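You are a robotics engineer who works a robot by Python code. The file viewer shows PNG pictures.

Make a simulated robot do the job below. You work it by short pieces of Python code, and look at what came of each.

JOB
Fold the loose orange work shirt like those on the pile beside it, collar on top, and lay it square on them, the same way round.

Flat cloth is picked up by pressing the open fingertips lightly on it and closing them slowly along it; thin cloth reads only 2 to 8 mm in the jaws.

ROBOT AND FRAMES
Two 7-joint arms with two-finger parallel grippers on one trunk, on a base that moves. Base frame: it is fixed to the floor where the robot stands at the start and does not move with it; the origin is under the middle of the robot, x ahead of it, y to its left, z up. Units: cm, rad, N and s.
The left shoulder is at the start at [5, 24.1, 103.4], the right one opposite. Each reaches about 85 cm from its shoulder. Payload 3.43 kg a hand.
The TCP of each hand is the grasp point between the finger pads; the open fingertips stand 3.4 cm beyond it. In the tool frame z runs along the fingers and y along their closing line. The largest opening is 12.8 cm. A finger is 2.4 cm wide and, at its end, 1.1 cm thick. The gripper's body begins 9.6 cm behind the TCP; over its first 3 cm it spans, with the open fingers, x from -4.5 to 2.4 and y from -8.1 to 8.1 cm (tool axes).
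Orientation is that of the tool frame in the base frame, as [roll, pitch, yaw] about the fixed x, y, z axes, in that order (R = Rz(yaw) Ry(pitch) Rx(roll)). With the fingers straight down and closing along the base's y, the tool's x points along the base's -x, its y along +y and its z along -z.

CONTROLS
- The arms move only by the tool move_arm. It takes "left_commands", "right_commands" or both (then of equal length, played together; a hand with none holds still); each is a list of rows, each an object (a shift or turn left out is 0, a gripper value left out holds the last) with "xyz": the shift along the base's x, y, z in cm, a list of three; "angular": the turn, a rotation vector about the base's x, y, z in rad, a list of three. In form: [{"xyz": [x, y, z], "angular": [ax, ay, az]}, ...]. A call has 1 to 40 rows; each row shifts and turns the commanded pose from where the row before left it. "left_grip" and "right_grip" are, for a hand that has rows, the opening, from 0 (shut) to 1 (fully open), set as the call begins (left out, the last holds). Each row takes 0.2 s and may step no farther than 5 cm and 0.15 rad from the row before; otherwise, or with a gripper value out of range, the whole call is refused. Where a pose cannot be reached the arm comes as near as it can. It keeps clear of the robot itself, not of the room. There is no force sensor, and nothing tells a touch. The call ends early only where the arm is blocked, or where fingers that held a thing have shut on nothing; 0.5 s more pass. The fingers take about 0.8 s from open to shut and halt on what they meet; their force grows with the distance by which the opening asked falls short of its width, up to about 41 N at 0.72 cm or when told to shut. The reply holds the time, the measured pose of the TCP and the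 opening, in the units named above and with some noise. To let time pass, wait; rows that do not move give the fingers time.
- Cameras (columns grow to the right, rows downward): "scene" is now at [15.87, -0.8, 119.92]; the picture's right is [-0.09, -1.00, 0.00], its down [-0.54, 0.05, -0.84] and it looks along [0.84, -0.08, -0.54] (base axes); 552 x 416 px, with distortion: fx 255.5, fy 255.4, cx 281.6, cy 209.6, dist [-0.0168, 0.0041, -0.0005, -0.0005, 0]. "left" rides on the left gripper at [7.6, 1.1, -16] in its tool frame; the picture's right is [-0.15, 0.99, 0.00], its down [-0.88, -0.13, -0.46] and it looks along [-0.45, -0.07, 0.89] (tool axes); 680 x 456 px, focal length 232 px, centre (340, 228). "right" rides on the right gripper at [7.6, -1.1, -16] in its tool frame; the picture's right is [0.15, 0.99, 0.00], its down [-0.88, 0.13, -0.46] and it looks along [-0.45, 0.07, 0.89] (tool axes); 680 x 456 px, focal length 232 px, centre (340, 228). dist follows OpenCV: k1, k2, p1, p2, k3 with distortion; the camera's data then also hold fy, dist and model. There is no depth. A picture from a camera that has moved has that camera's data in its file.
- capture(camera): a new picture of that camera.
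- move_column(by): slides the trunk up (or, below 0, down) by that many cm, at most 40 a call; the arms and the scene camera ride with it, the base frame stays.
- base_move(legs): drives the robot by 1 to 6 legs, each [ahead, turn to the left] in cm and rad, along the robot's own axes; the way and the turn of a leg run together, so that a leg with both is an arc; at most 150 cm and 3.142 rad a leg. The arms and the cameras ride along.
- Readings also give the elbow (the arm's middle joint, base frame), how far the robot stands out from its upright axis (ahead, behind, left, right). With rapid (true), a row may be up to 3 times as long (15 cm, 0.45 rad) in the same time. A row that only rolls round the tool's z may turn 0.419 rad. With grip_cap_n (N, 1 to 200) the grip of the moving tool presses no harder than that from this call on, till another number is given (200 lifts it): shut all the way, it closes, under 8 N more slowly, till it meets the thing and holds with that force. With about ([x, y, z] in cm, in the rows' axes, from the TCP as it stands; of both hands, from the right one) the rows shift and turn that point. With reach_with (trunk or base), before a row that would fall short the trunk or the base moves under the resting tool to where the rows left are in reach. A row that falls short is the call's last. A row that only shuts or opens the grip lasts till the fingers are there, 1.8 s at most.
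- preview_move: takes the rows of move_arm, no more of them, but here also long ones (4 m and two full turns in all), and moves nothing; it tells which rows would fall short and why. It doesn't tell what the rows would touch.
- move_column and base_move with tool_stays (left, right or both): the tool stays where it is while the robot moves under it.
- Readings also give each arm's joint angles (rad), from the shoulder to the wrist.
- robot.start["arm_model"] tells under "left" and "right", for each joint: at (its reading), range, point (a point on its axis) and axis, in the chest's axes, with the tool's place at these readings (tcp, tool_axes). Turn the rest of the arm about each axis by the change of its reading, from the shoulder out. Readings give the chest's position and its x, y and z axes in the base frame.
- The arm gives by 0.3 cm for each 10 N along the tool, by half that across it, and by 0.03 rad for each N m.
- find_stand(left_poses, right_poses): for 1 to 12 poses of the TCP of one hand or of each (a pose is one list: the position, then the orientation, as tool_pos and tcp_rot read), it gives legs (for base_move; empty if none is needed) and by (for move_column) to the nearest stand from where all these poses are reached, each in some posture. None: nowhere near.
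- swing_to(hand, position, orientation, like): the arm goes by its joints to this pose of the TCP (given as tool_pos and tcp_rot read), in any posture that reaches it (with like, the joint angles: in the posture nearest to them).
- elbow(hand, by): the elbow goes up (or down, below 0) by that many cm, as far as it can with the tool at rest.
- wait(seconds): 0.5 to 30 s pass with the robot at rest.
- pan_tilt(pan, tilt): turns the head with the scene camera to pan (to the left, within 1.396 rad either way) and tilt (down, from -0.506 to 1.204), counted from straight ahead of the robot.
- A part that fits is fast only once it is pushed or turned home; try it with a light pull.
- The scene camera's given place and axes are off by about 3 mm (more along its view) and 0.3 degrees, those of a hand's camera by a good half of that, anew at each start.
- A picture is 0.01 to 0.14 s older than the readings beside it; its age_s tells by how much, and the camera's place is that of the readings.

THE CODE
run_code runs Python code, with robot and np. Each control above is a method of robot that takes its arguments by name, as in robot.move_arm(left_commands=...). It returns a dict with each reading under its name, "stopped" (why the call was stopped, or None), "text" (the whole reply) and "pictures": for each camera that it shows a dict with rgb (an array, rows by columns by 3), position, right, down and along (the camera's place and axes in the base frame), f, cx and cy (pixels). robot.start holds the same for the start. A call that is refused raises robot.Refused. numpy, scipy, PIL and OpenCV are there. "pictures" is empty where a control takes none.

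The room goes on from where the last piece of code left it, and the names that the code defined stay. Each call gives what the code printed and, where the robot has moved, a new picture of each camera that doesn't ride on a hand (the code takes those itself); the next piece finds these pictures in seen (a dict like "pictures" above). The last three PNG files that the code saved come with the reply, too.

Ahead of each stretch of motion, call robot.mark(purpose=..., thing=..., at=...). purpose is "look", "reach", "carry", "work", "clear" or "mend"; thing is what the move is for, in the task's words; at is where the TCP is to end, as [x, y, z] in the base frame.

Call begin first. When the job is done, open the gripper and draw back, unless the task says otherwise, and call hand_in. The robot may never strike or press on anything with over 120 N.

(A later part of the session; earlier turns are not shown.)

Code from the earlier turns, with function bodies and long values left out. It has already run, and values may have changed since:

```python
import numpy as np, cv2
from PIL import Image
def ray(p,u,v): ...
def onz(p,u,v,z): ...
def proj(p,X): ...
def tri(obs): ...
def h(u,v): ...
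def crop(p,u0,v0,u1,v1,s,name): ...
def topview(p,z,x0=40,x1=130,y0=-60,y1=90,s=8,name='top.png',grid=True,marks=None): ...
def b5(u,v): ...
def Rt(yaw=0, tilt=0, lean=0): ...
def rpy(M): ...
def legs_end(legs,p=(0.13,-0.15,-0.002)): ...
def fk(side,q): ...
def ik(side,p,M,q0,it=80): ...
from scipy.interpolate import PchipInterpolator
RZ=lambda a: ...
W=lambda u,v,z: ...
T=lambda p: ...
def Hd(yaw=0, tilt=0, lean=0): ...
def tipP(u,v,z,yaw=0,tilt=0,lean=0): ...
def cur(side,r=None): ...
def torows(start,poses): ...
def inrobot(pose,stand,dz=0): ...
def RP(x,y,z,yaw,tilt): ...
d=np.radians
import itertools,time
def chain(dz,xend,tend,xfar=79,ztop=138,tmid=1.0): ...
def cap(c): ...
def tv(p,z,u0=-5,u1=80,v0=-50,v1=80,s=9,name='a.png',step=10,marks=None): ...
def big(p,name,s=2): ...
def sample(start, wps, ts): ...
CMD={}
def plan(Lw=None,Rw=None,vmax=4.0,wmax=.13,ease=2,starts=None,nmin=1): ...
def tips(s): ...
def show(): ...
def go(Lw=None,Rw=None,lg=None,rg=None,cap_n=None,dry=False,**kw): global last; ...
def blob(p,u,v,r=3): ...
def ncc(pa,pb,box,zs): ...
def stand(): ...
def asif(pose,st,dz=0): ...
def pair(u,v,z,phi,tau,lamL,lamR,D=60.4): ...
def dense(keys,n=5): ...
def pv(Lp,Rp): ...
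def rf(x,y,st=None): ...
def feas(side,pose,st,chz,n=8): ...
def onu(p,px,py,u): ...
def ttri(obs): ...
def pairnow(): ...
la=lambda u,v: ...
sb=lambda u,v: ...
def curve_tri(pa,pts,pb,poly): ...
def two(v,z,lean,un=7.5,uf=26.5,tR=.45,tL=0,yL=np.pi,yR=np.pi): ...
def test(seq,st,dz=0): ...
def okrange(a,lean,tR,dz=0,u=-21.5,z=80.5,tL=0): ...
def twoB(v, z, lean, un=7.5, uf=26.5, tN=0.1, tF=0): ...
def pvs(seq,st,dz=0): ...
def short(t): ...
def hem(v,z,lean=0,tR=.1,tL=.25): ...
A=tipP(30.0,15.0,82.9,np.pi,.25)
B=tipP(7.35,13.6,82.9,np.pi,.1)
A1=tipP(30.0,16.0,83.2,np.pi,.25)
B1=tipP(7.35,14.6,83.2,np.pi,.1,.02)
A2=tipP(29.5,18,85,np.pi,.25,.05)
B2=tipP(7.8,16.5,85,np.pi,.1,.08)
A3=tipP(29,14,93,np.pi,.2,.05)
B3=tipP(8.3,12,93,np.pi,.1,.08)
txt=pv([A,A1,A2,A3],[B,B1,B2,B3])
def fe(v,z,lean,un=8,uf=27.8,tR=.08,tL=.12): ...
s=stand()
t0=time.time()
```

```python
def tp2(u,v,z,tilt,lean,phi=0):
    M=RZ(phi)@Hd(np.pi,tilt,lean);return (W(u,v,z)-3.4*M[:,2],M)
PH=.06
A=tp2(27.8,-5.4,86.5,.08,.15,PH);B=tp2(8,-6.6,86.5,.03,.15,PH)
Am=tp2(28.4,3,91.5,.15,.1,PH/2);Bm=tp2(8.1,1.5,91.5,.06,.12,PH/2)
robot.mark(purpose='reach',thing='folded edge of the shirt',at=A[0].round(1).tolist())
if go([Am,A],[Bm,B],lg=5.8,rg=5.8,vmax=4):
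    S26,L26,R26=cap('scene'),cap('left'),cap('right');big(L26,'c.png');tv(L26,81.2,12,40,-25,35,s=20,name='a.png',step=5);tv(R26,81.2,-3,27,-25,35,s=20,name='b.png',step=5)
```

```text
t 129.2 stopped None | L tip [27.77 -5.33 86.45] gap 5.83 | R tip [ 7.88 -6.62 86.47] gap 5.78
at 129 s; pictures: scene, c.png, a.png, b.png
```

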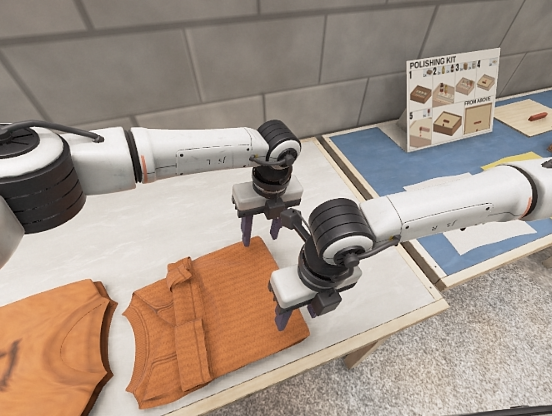

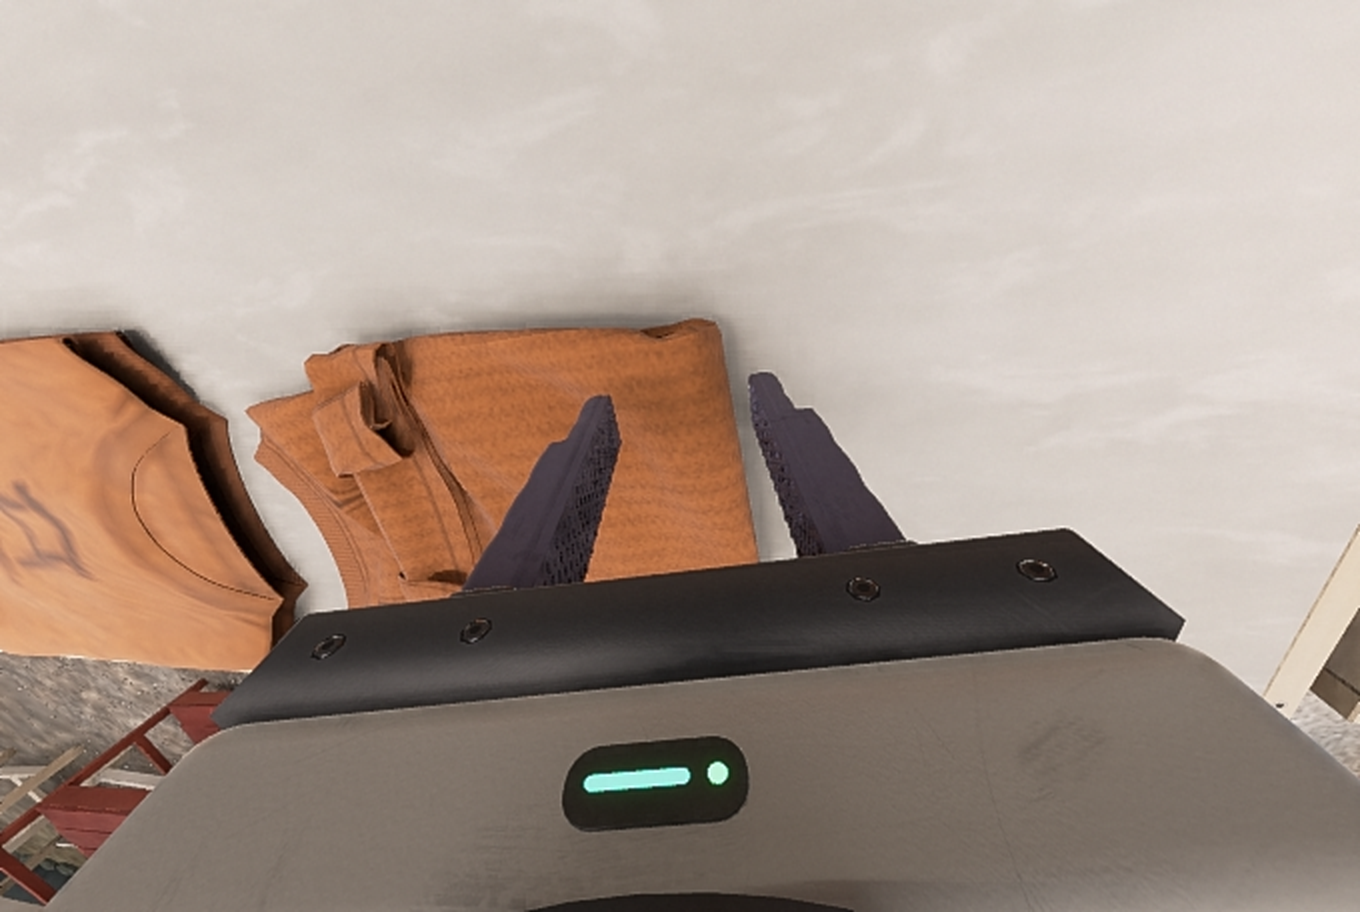

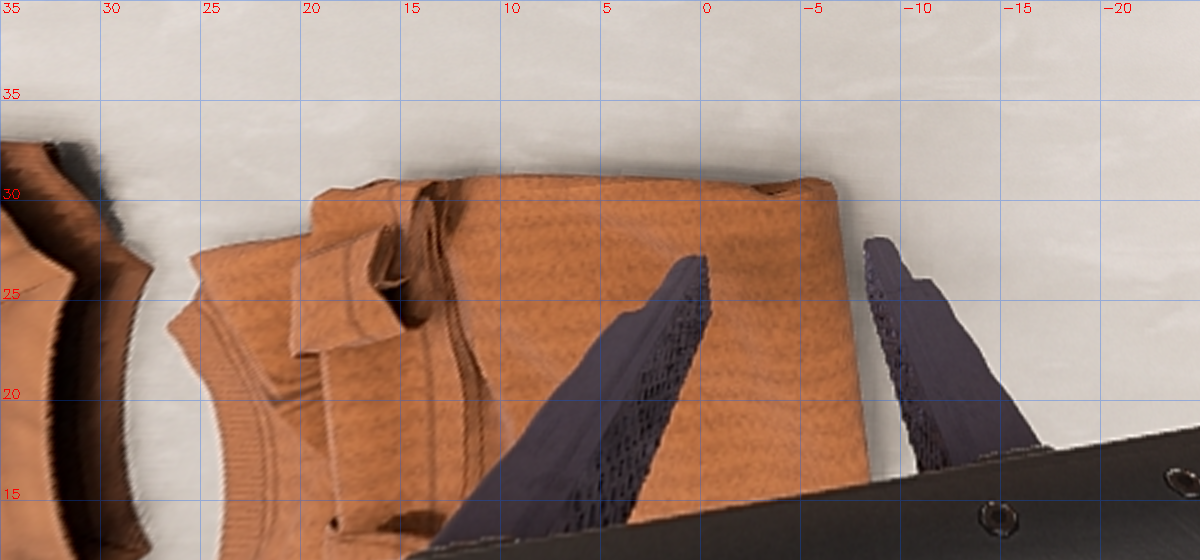

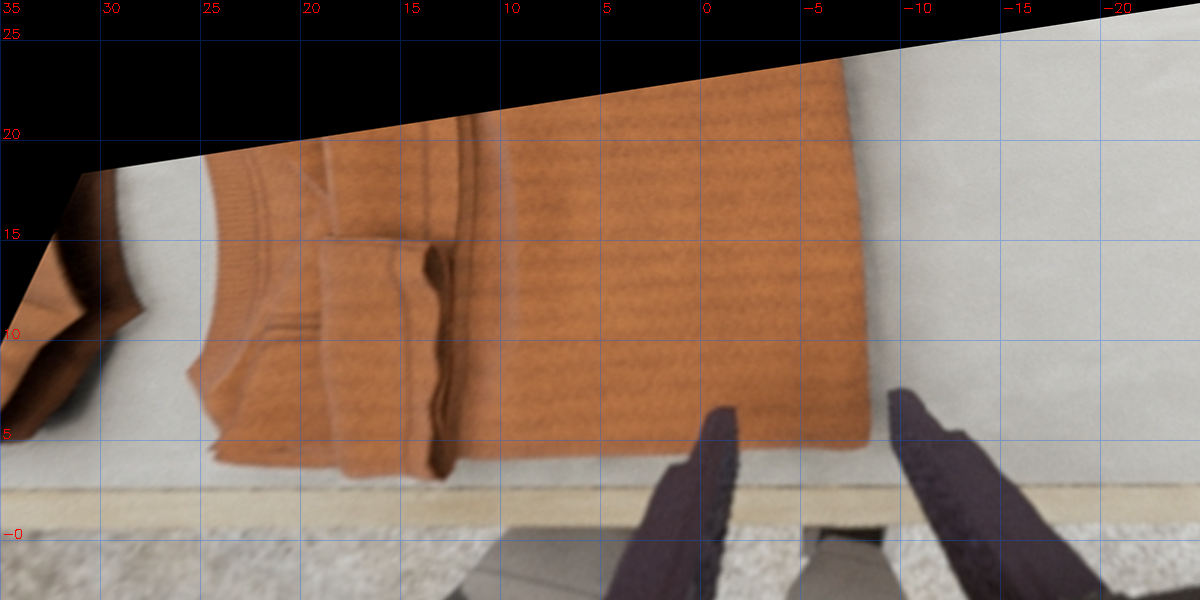

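```python
zl,zr=80.35,80.3
A=tp2(27.8,-4.8,zl,.08,.15,PH);B=tp2(7.9,-6.2,zr,.03,.15,PH)
robot.mark(purpose='reach',thing='folded edge of the shirt',at=A[0].round(1).tolist())
go([A],[B],vmax=1.6)
dl,dr=tips('left')[2]-zl,tips('right')[2]-zr;print(dl,dr)
if .12<dl<.8 and .12<dr<.8:
    A=tp2(27.7,-2.9,zl+dl-.45,.08,.22,PH);B=tp2(7.8,-4.3,zr+dr-.45,.03,.22,PH)
    go([A],[B],lg=0,rg=0,cap_n=7,nmin=16,ease=0)
L27,R27=cap('left'),cap('right');big(L27,'b.png');big(R27,'c.png');crop(cap('scene'),200,200,360,370,6,'a.png')
```

```text
t 130.7 stopped None | L tip [27.77 -4.78 80.63] gap 5.83 | R tip [ 7.86 -6.15 80.6 ] gap 5.76
0.2772241839150098 0.29808266465907707
t 134.7 stopped None | L tip [27.74 -3.03 80.59] gap 1.82 | R tip [ 7.91 -4.29 80.53] gap 1.8
at 135 s; pictures: scene, b.png, c.png, a.png
```

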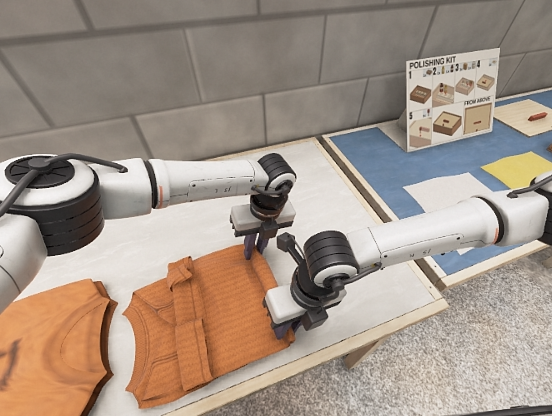

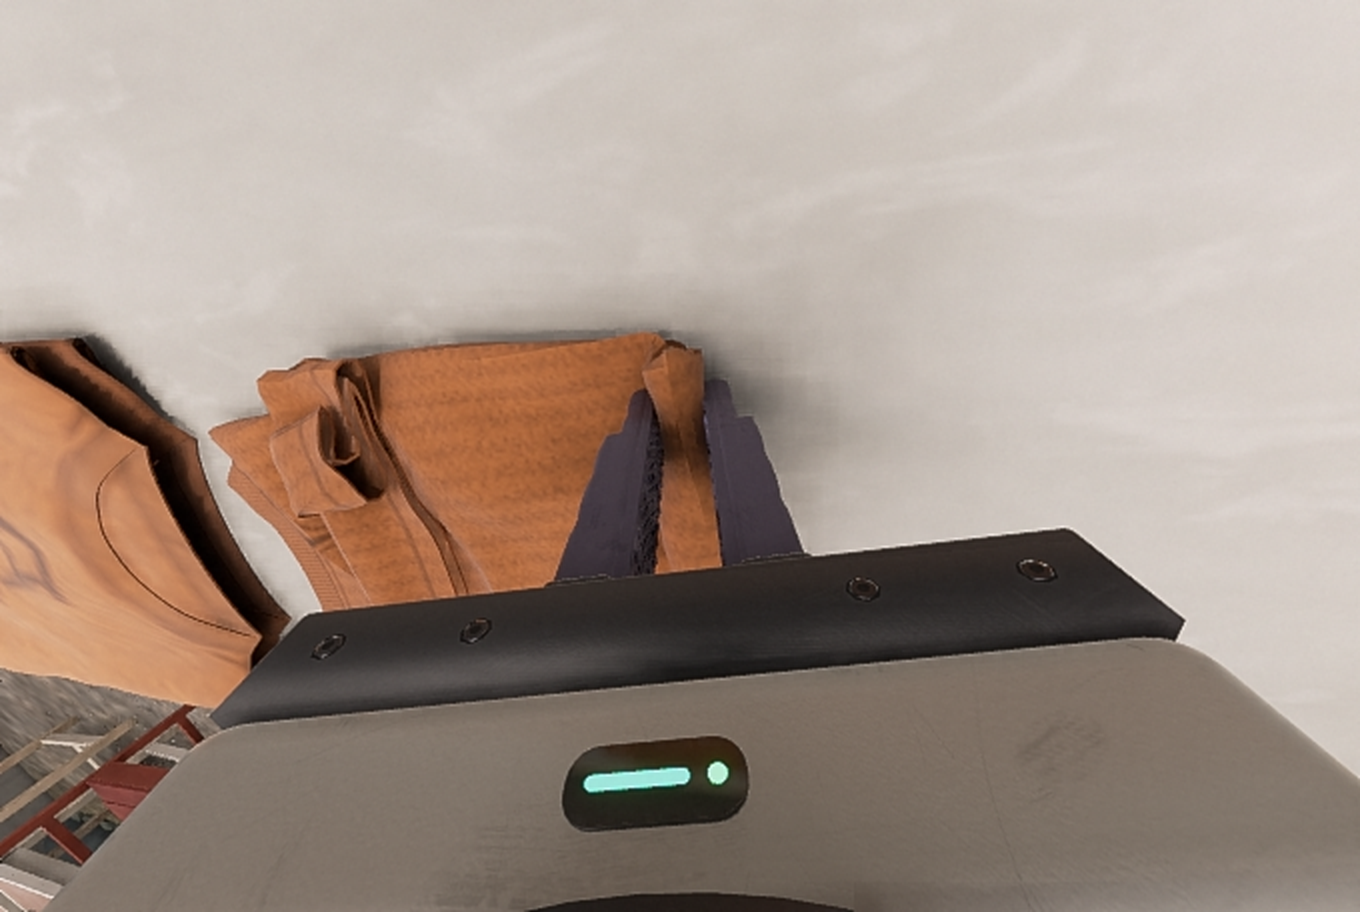

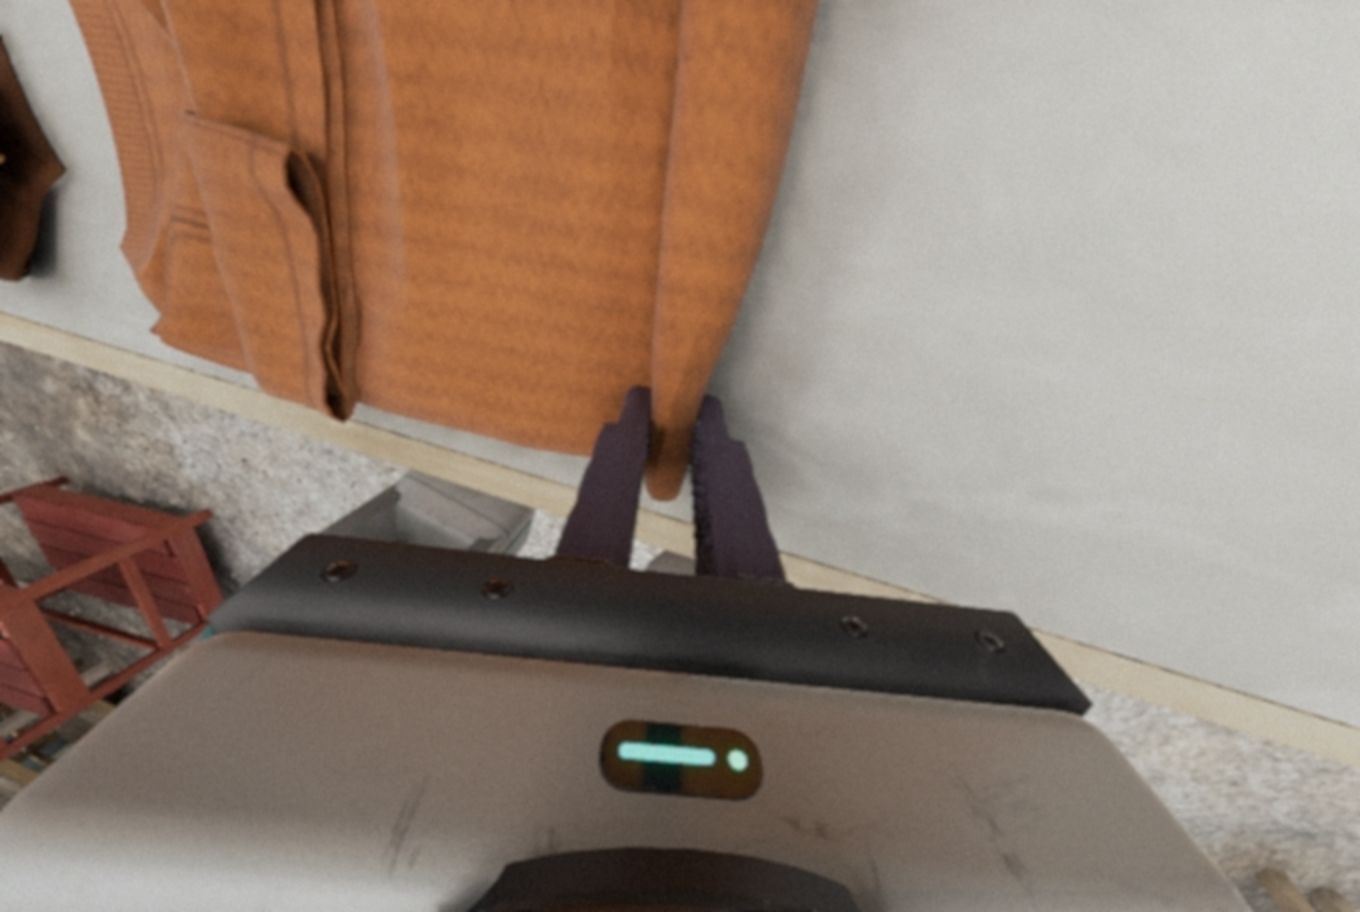

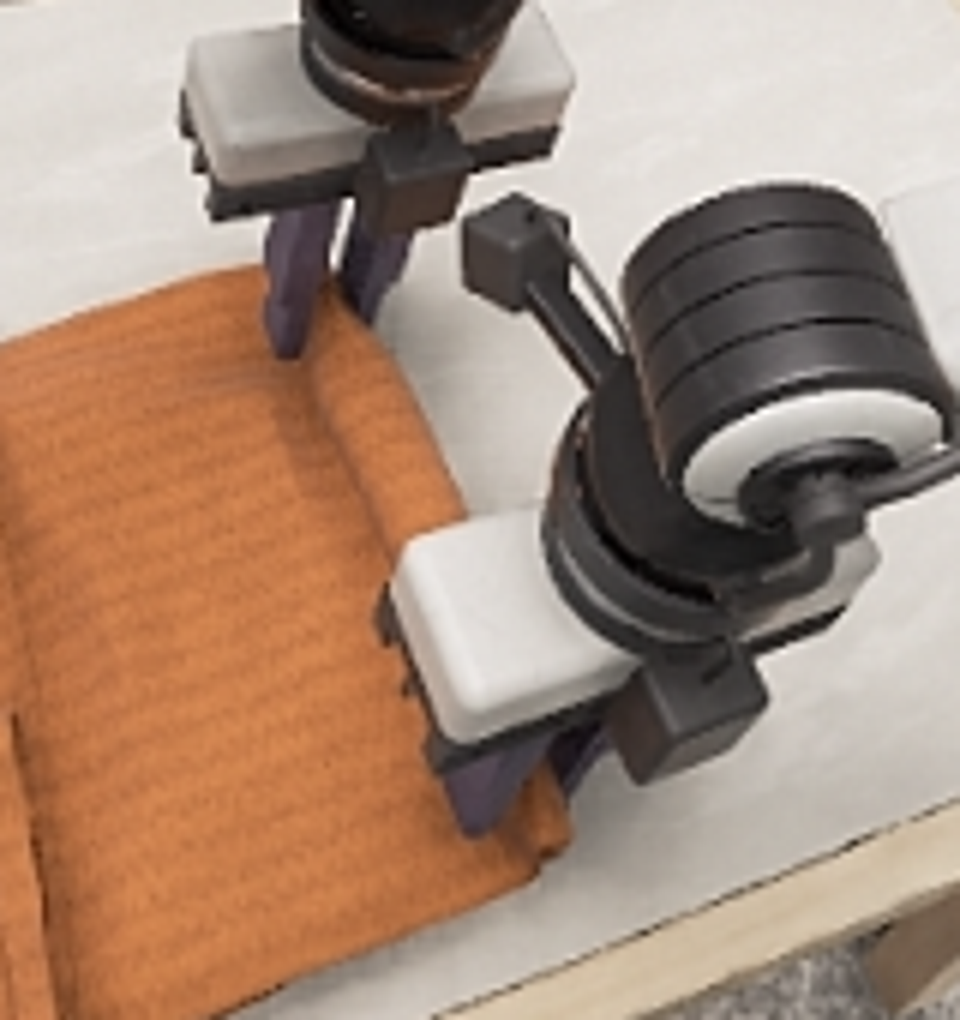

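```python
SP=19.9
def fp(u,v,z,lean,phi=0,tL=.1,tR=.05):
    du,dv=SP/2*np.cos(phi),SP/2*np.sin(phi)
    return tp2(u+du,v+dv,z,tL,lean,phi),tp2(u-du,v-dv,z,tR,lean,phi)
def densef(keys,n=3):
    keys=np.array(keys,float);f=PchipInterpolator(np.arange(len(keys)),keys,axis=0)
    ps=[fp(*k) for k in f(np.linspace(0,len(keys)-1,n*(len(keys)-1)+1)[1:])]
    return [p[0] for p in ps],[p[1] for p in ps]
FS=(-22.5,66,d(-30));s=stand();da=s[2]-FS[2]
rel=RZ(da)@np.array([18.1-FS[0],29-FS[1],0]);print(rel,da)
keys=[(17.75,-3.6,80.55,.22,PH,.08,.03),(17.8,-2.5,88,.15,PH,.08,.03),(18.5,-3,103,0,PH,.1,.05),(22,-9,114.5,-.25,.17,.1,.05),(s[0]+rel[0],s[1]+rel[1],119,-.5,da,.1,.05)]
Lp,Rp=densef(keys)
robot.mark(purpose='carry',thing='folded shirt',at=Lp[-1][0].round(1).tolist())
go([CMD['left']],[CMD['right']],lg=0,rg=0,cap_n=200)
if go(Lp,Rp,vmax=2.8,ease=3):
    S28,L28,R28=cap('scene'),cap('left'),cap('right');big(S28,'a.png');big(L28,'b.png');big(R28,'c.png')
```

```text
[ 49.53961802 -23.73154539   0.        ] 0.2922987755982988
t 136.2 stopped None | L tip [27.74 -3.07 80.61] gap 0.89 | R tip [ 7.88 -3.95 80.81] gap 1.08
t 140.8 stopped None | L tip [ 37.78 -14.3  119.06] gap 0.79 | R tip [ 18.73 -20.13 119.  ] gap 0.96
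at 142 s; pictures: scene, a.png, b.png, c.png
```

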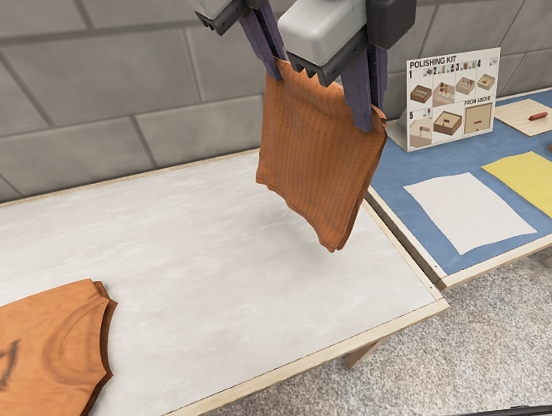

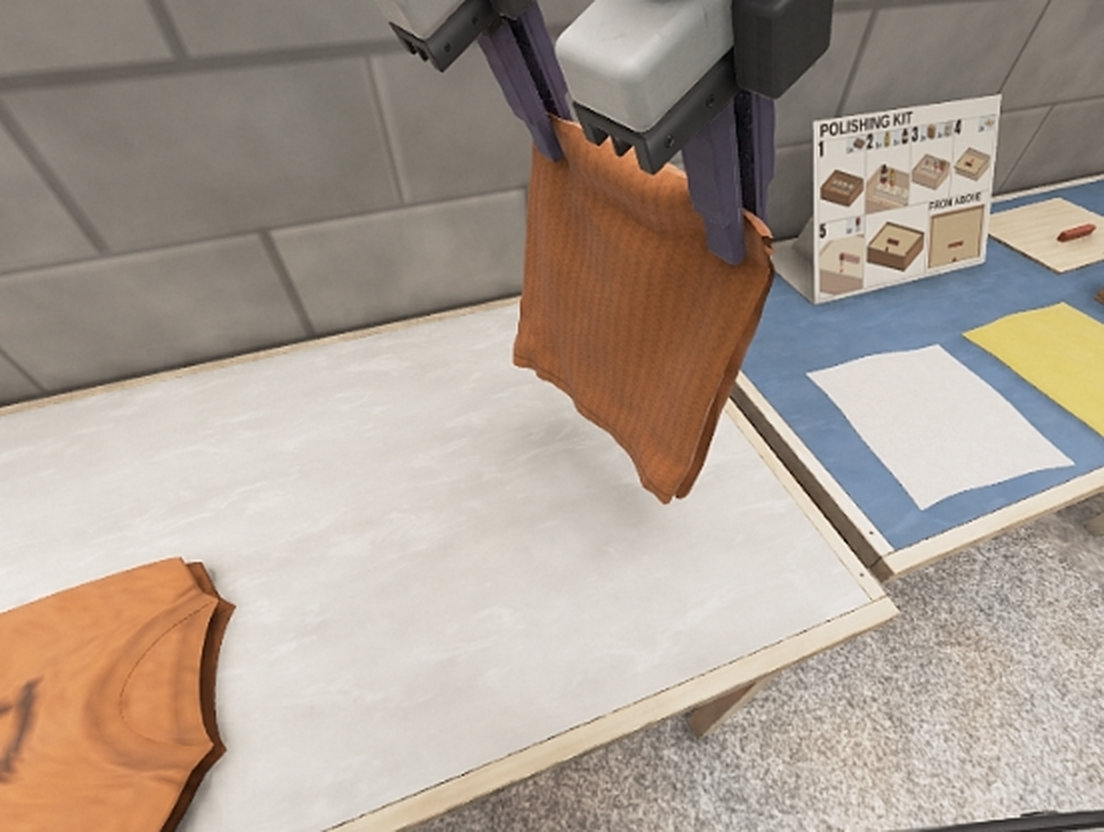

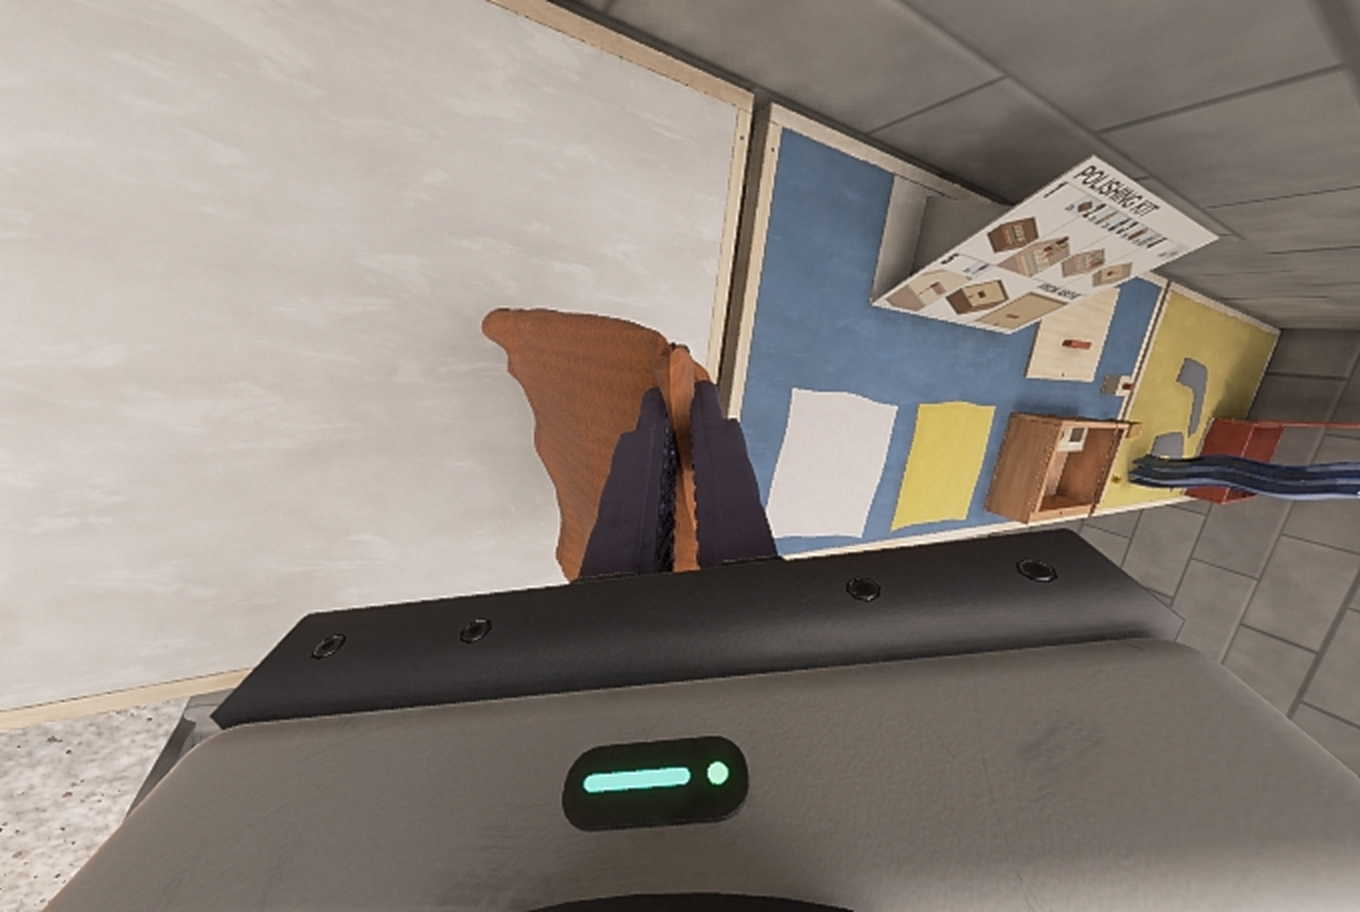

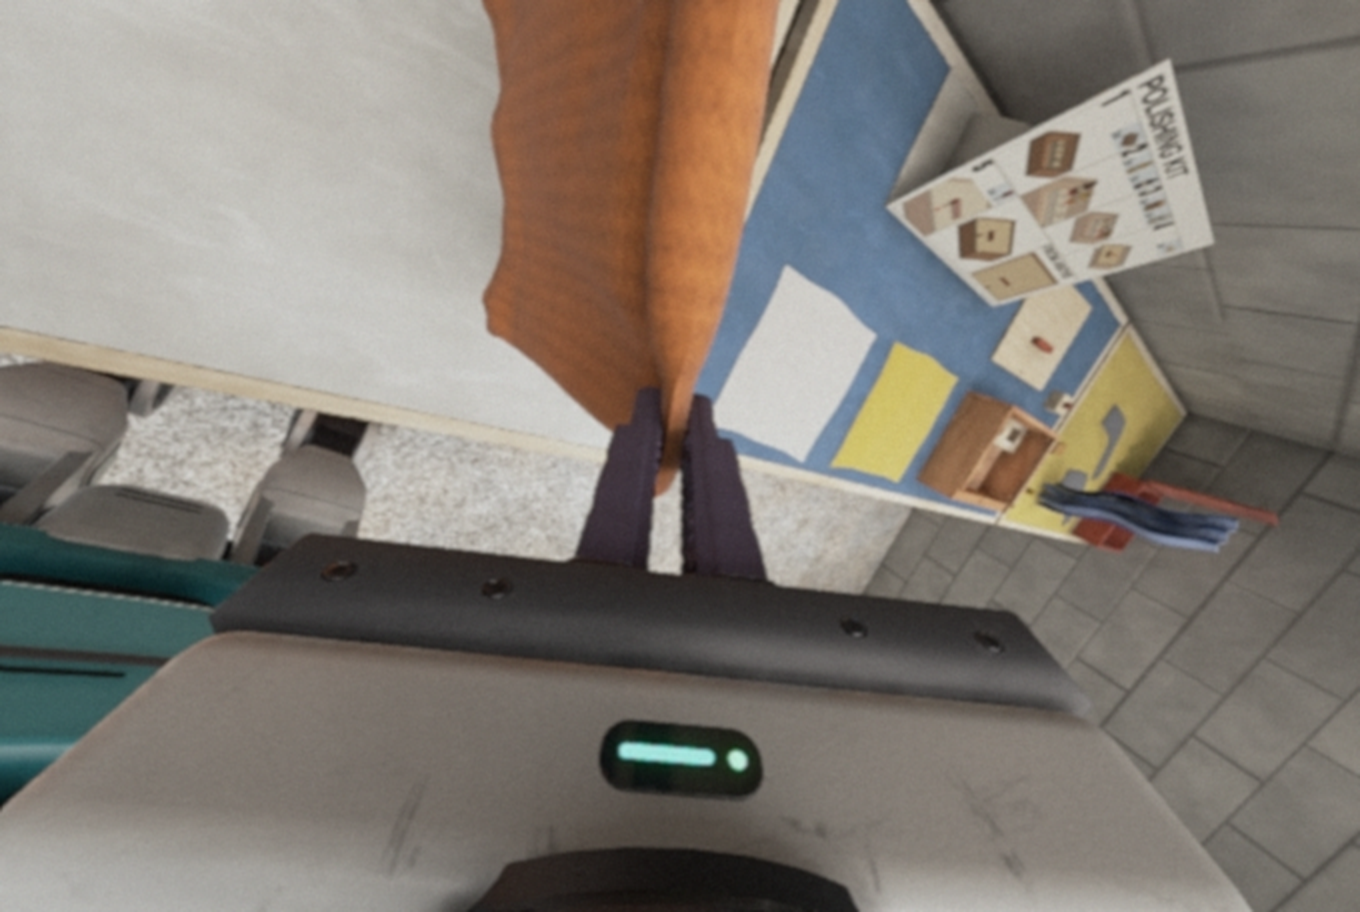

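```python
from scipy.optimize import fsolve
def legs_end2(legs,p):
    x,y,a=p
    for dd,t in legs:
        ch=dd*np.sinc(t/2/np.pi);x+=ch*np.cos(a+t/2);y+=ch*np.sin(a+t/2);a+=t
    return np.array([x,y,a])
s=stand();hm=d(-88.5)
mk=lambda q:[[-4.0,hm-s[2]],[q[0],0.0],[q[1],FS[2]-hm]]
q=fsolve(lambda q:legs_end2(mk(q),s)[:2]-FS[:2],[-60,5]);legs=[[round(float(a),2),round(float(b),3)] for a,b in mk(q)]
print(legs,[legs_end2(legs[:i],s).round(2) for i in (1,2,3)])
robot.mark(purpose='carry',thing='folded shirt',at=fp(18.1,29,119,-.5)[0][0].round(1).tolist())
last=robot.base_move(legs=legs);CMD.clear();show();print(stand())
S29,L29,R29=cap('scene'),cap('left'),cap('right');big(S29,'a.png');big(L29,'b.png');big(R29,'c.png')
```

```text
[[-4.0, -1.313], [-61.28, 0.0], [5.73, 1.021]] [array([-23.7 ,   9.46,  -1.54]), array([-25.32,  70.71,  -1.54]), array([-22.52,  66.  ,  -0.52])]
t 151.6 stopped None | L tip [ 28.18  29.29 119.  ] gap 0.77 | R tip [  8.29  29.2  119.06] gap 0.91
(np.float64(-22.39175866832807), np.float64(65.7689451317212), -0.5233)
at 153 s; pictures: scene, a.png, b.png, c.png
```

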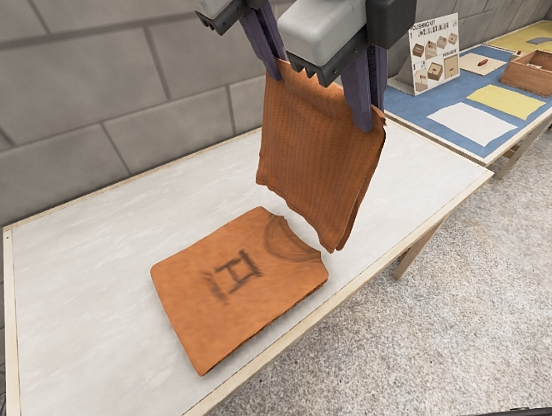

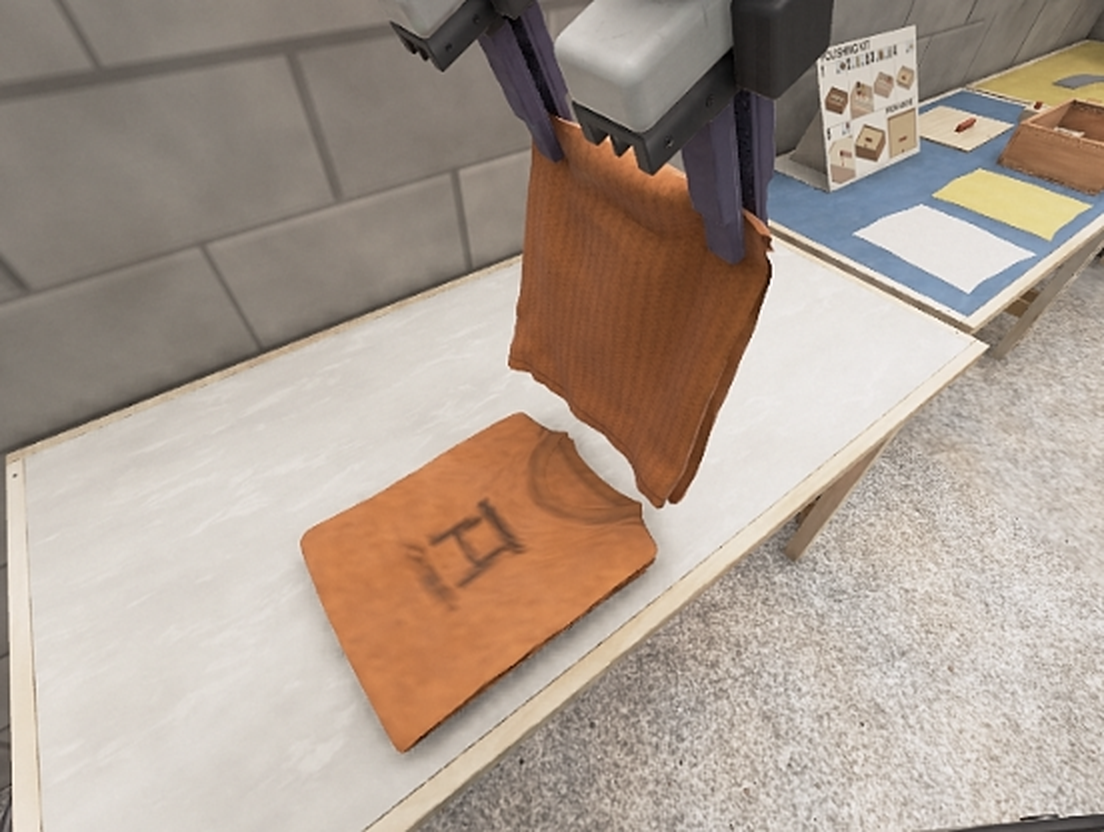

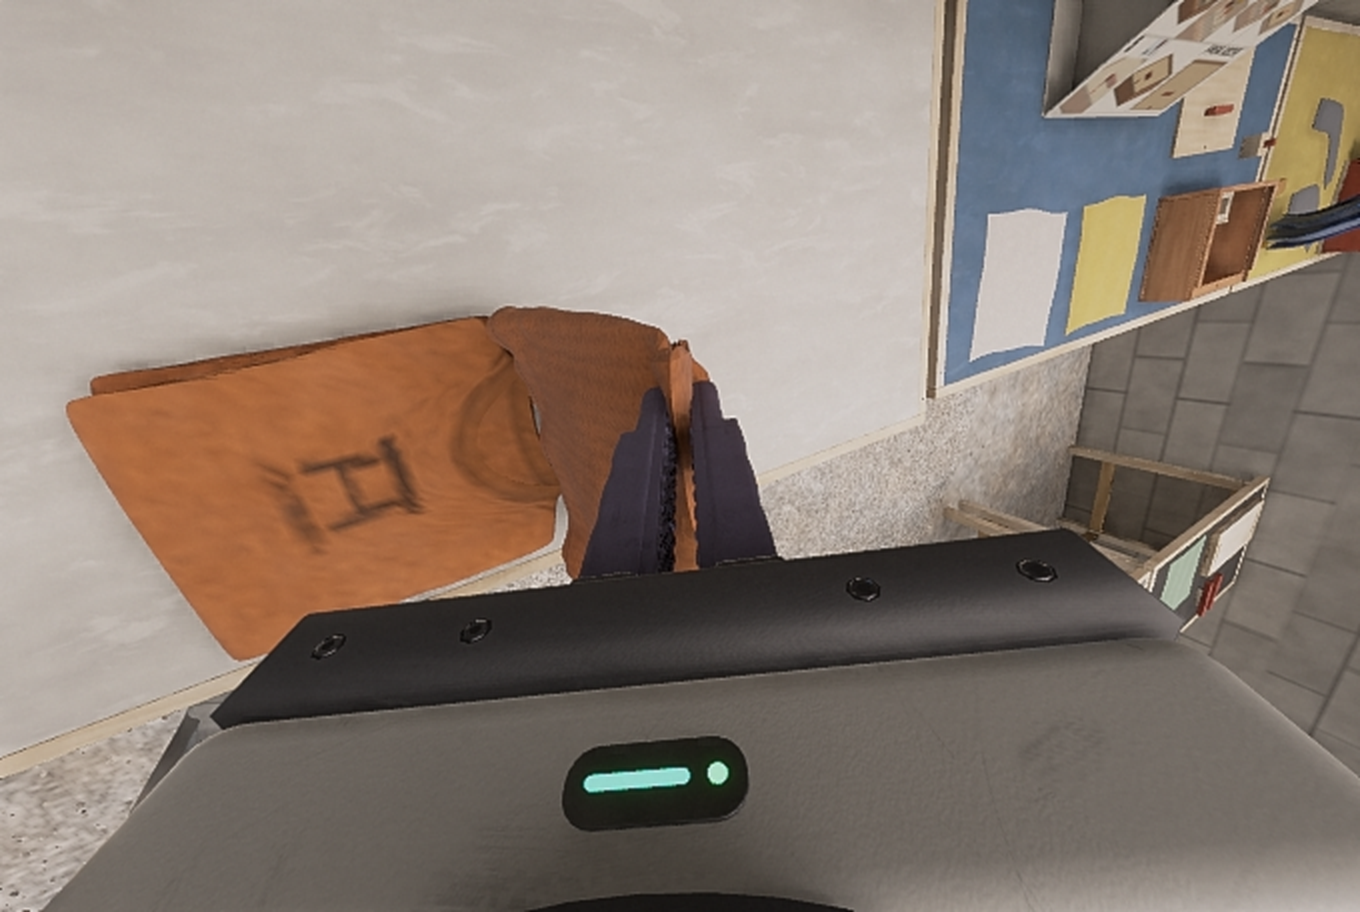

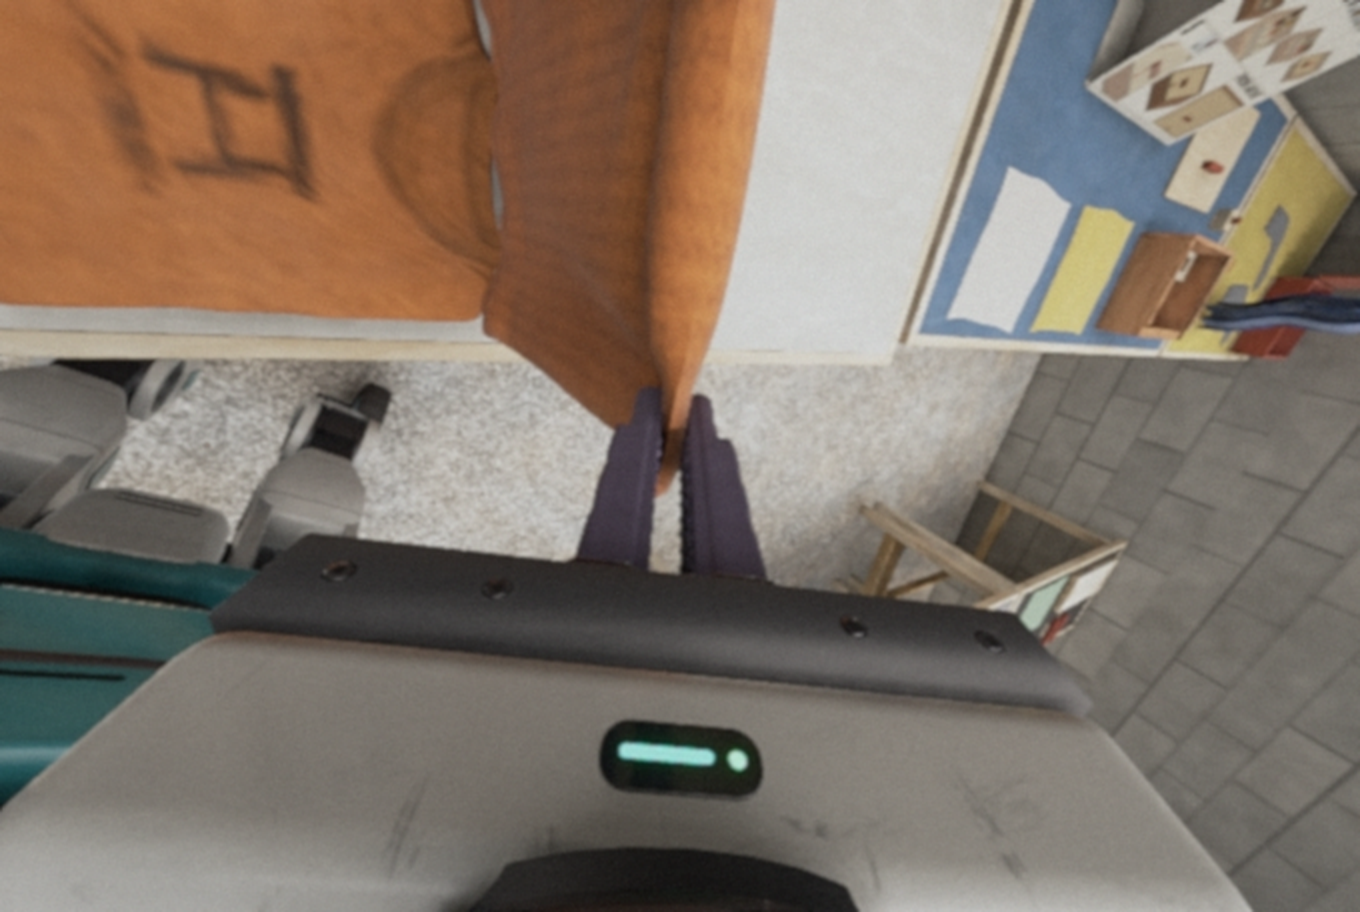

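```python
print('hem near',ttri([(S29,*h(661,506)),(R29,*h(489,331))]),'hem far',ttri([(S29,*h(510,366)),(L29,*h(497,309))]))
print('pile near left',ttri([(S29,*h(402,750)),(L29,*h(236,659))]),'far left',ttri([(S29,*h(301,541)),(L29,*h(67,406))]),'far sh',ttri([(S29,*h(521,412)),(L29,*h(478,319))]),'near sh',ttri([(S29,*h(657,548)),(L29,*h(553,541))]))
for n,(a,b,c) in dict(bar1=((487,502),(386,437),(283,66)),bar2=((521,548),(418,510),(311,193))).items():
    print(n,ttri([(S29,*h(*a)),(L29,*h(*b)),(R29,*h(*c))]))
a=tv(S29,83.3,-2,42,20,75,s=13,name=None,step=5);b=tv(L29,83.3,-2,42,20,75,s=13,name=None,step=5)
Image.fromarray(np.hstack([a,b])).save('a.png')
```

```text
hem near (array([ 6. , 33.2, 92.2]), [0.08, 0.08]) hem far (array([33.6, 33.1, 91. ]), [0.6, 0.6])
pile near left (array([ 4.8, 64.7, 82.7]), [0.02, 0.02]) far left (array([31.2, 65.2, 82.6]), [0.01, 0.01]) far sh (array([32.6, 33.5, 82.9]), [0.17, 0.17]) near sh (array([ 5.5, 32.6, 83.2]), [0.07, 0.07])
bar1 (array([22.8, 45.4, 82.9]), [0.42, 0.16, 0.35])
bar2 (array([14.6, 45.1, 83.4]), [0.07, 0.1, 0.07])
at 153 s; pictures: a.png
```

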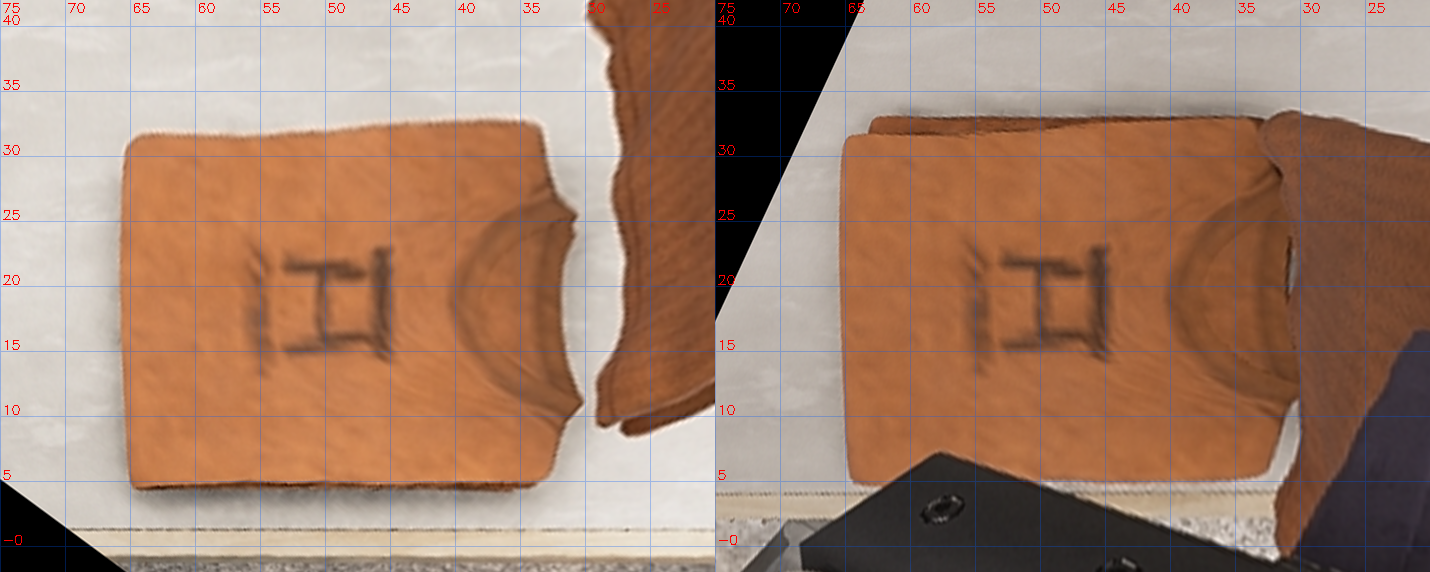

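```python
UC=17.8
keys=[(18.23,29.25,119.03,-.5,0,.1,.05),(UC,24.5,114,-.65,0.0,.1,.05),(UC,24.3,110,-.65,0.0,.1,.05),(UC,29,108.3,-.6,0.0,.1,.05),(UC,35.5,107,-.52,0.01,.1,.05),(UC,45,98.5,-.4,.015,.1,.05),(UC+.1,53.5,90.5,-.26,.02,.1,.05),(UC+.15,58.3,86.6,-.2,.02,.1,.05)]
Lp,Rp=densef(keys,2)
a,b=fp(18,61,85.3,-.15,.02);print(pv(Lp[::3]+[a],Rp[::3]+[b]))
robot.mark(purpose='carry',thing='folded shirt',at=Lp[-1][0].round(1).tolist())
if go(Lp,Rp,vmax=2.2,ease=2):
    S30,L30,R30=cap('scene'),cap('left'),cap('right');big(S30,'a.png');big(L30,'b.png');big(R30,'c.png')
```

```text
every row is in reach
t 158.8 stopped None | L tip [27.82 58.49 86.58] gap 0.77 | R tip [ 7.96 58.08 86.57] gap 0.91
at 159 s; pictures: scene, a.png, b.png, c.png
```

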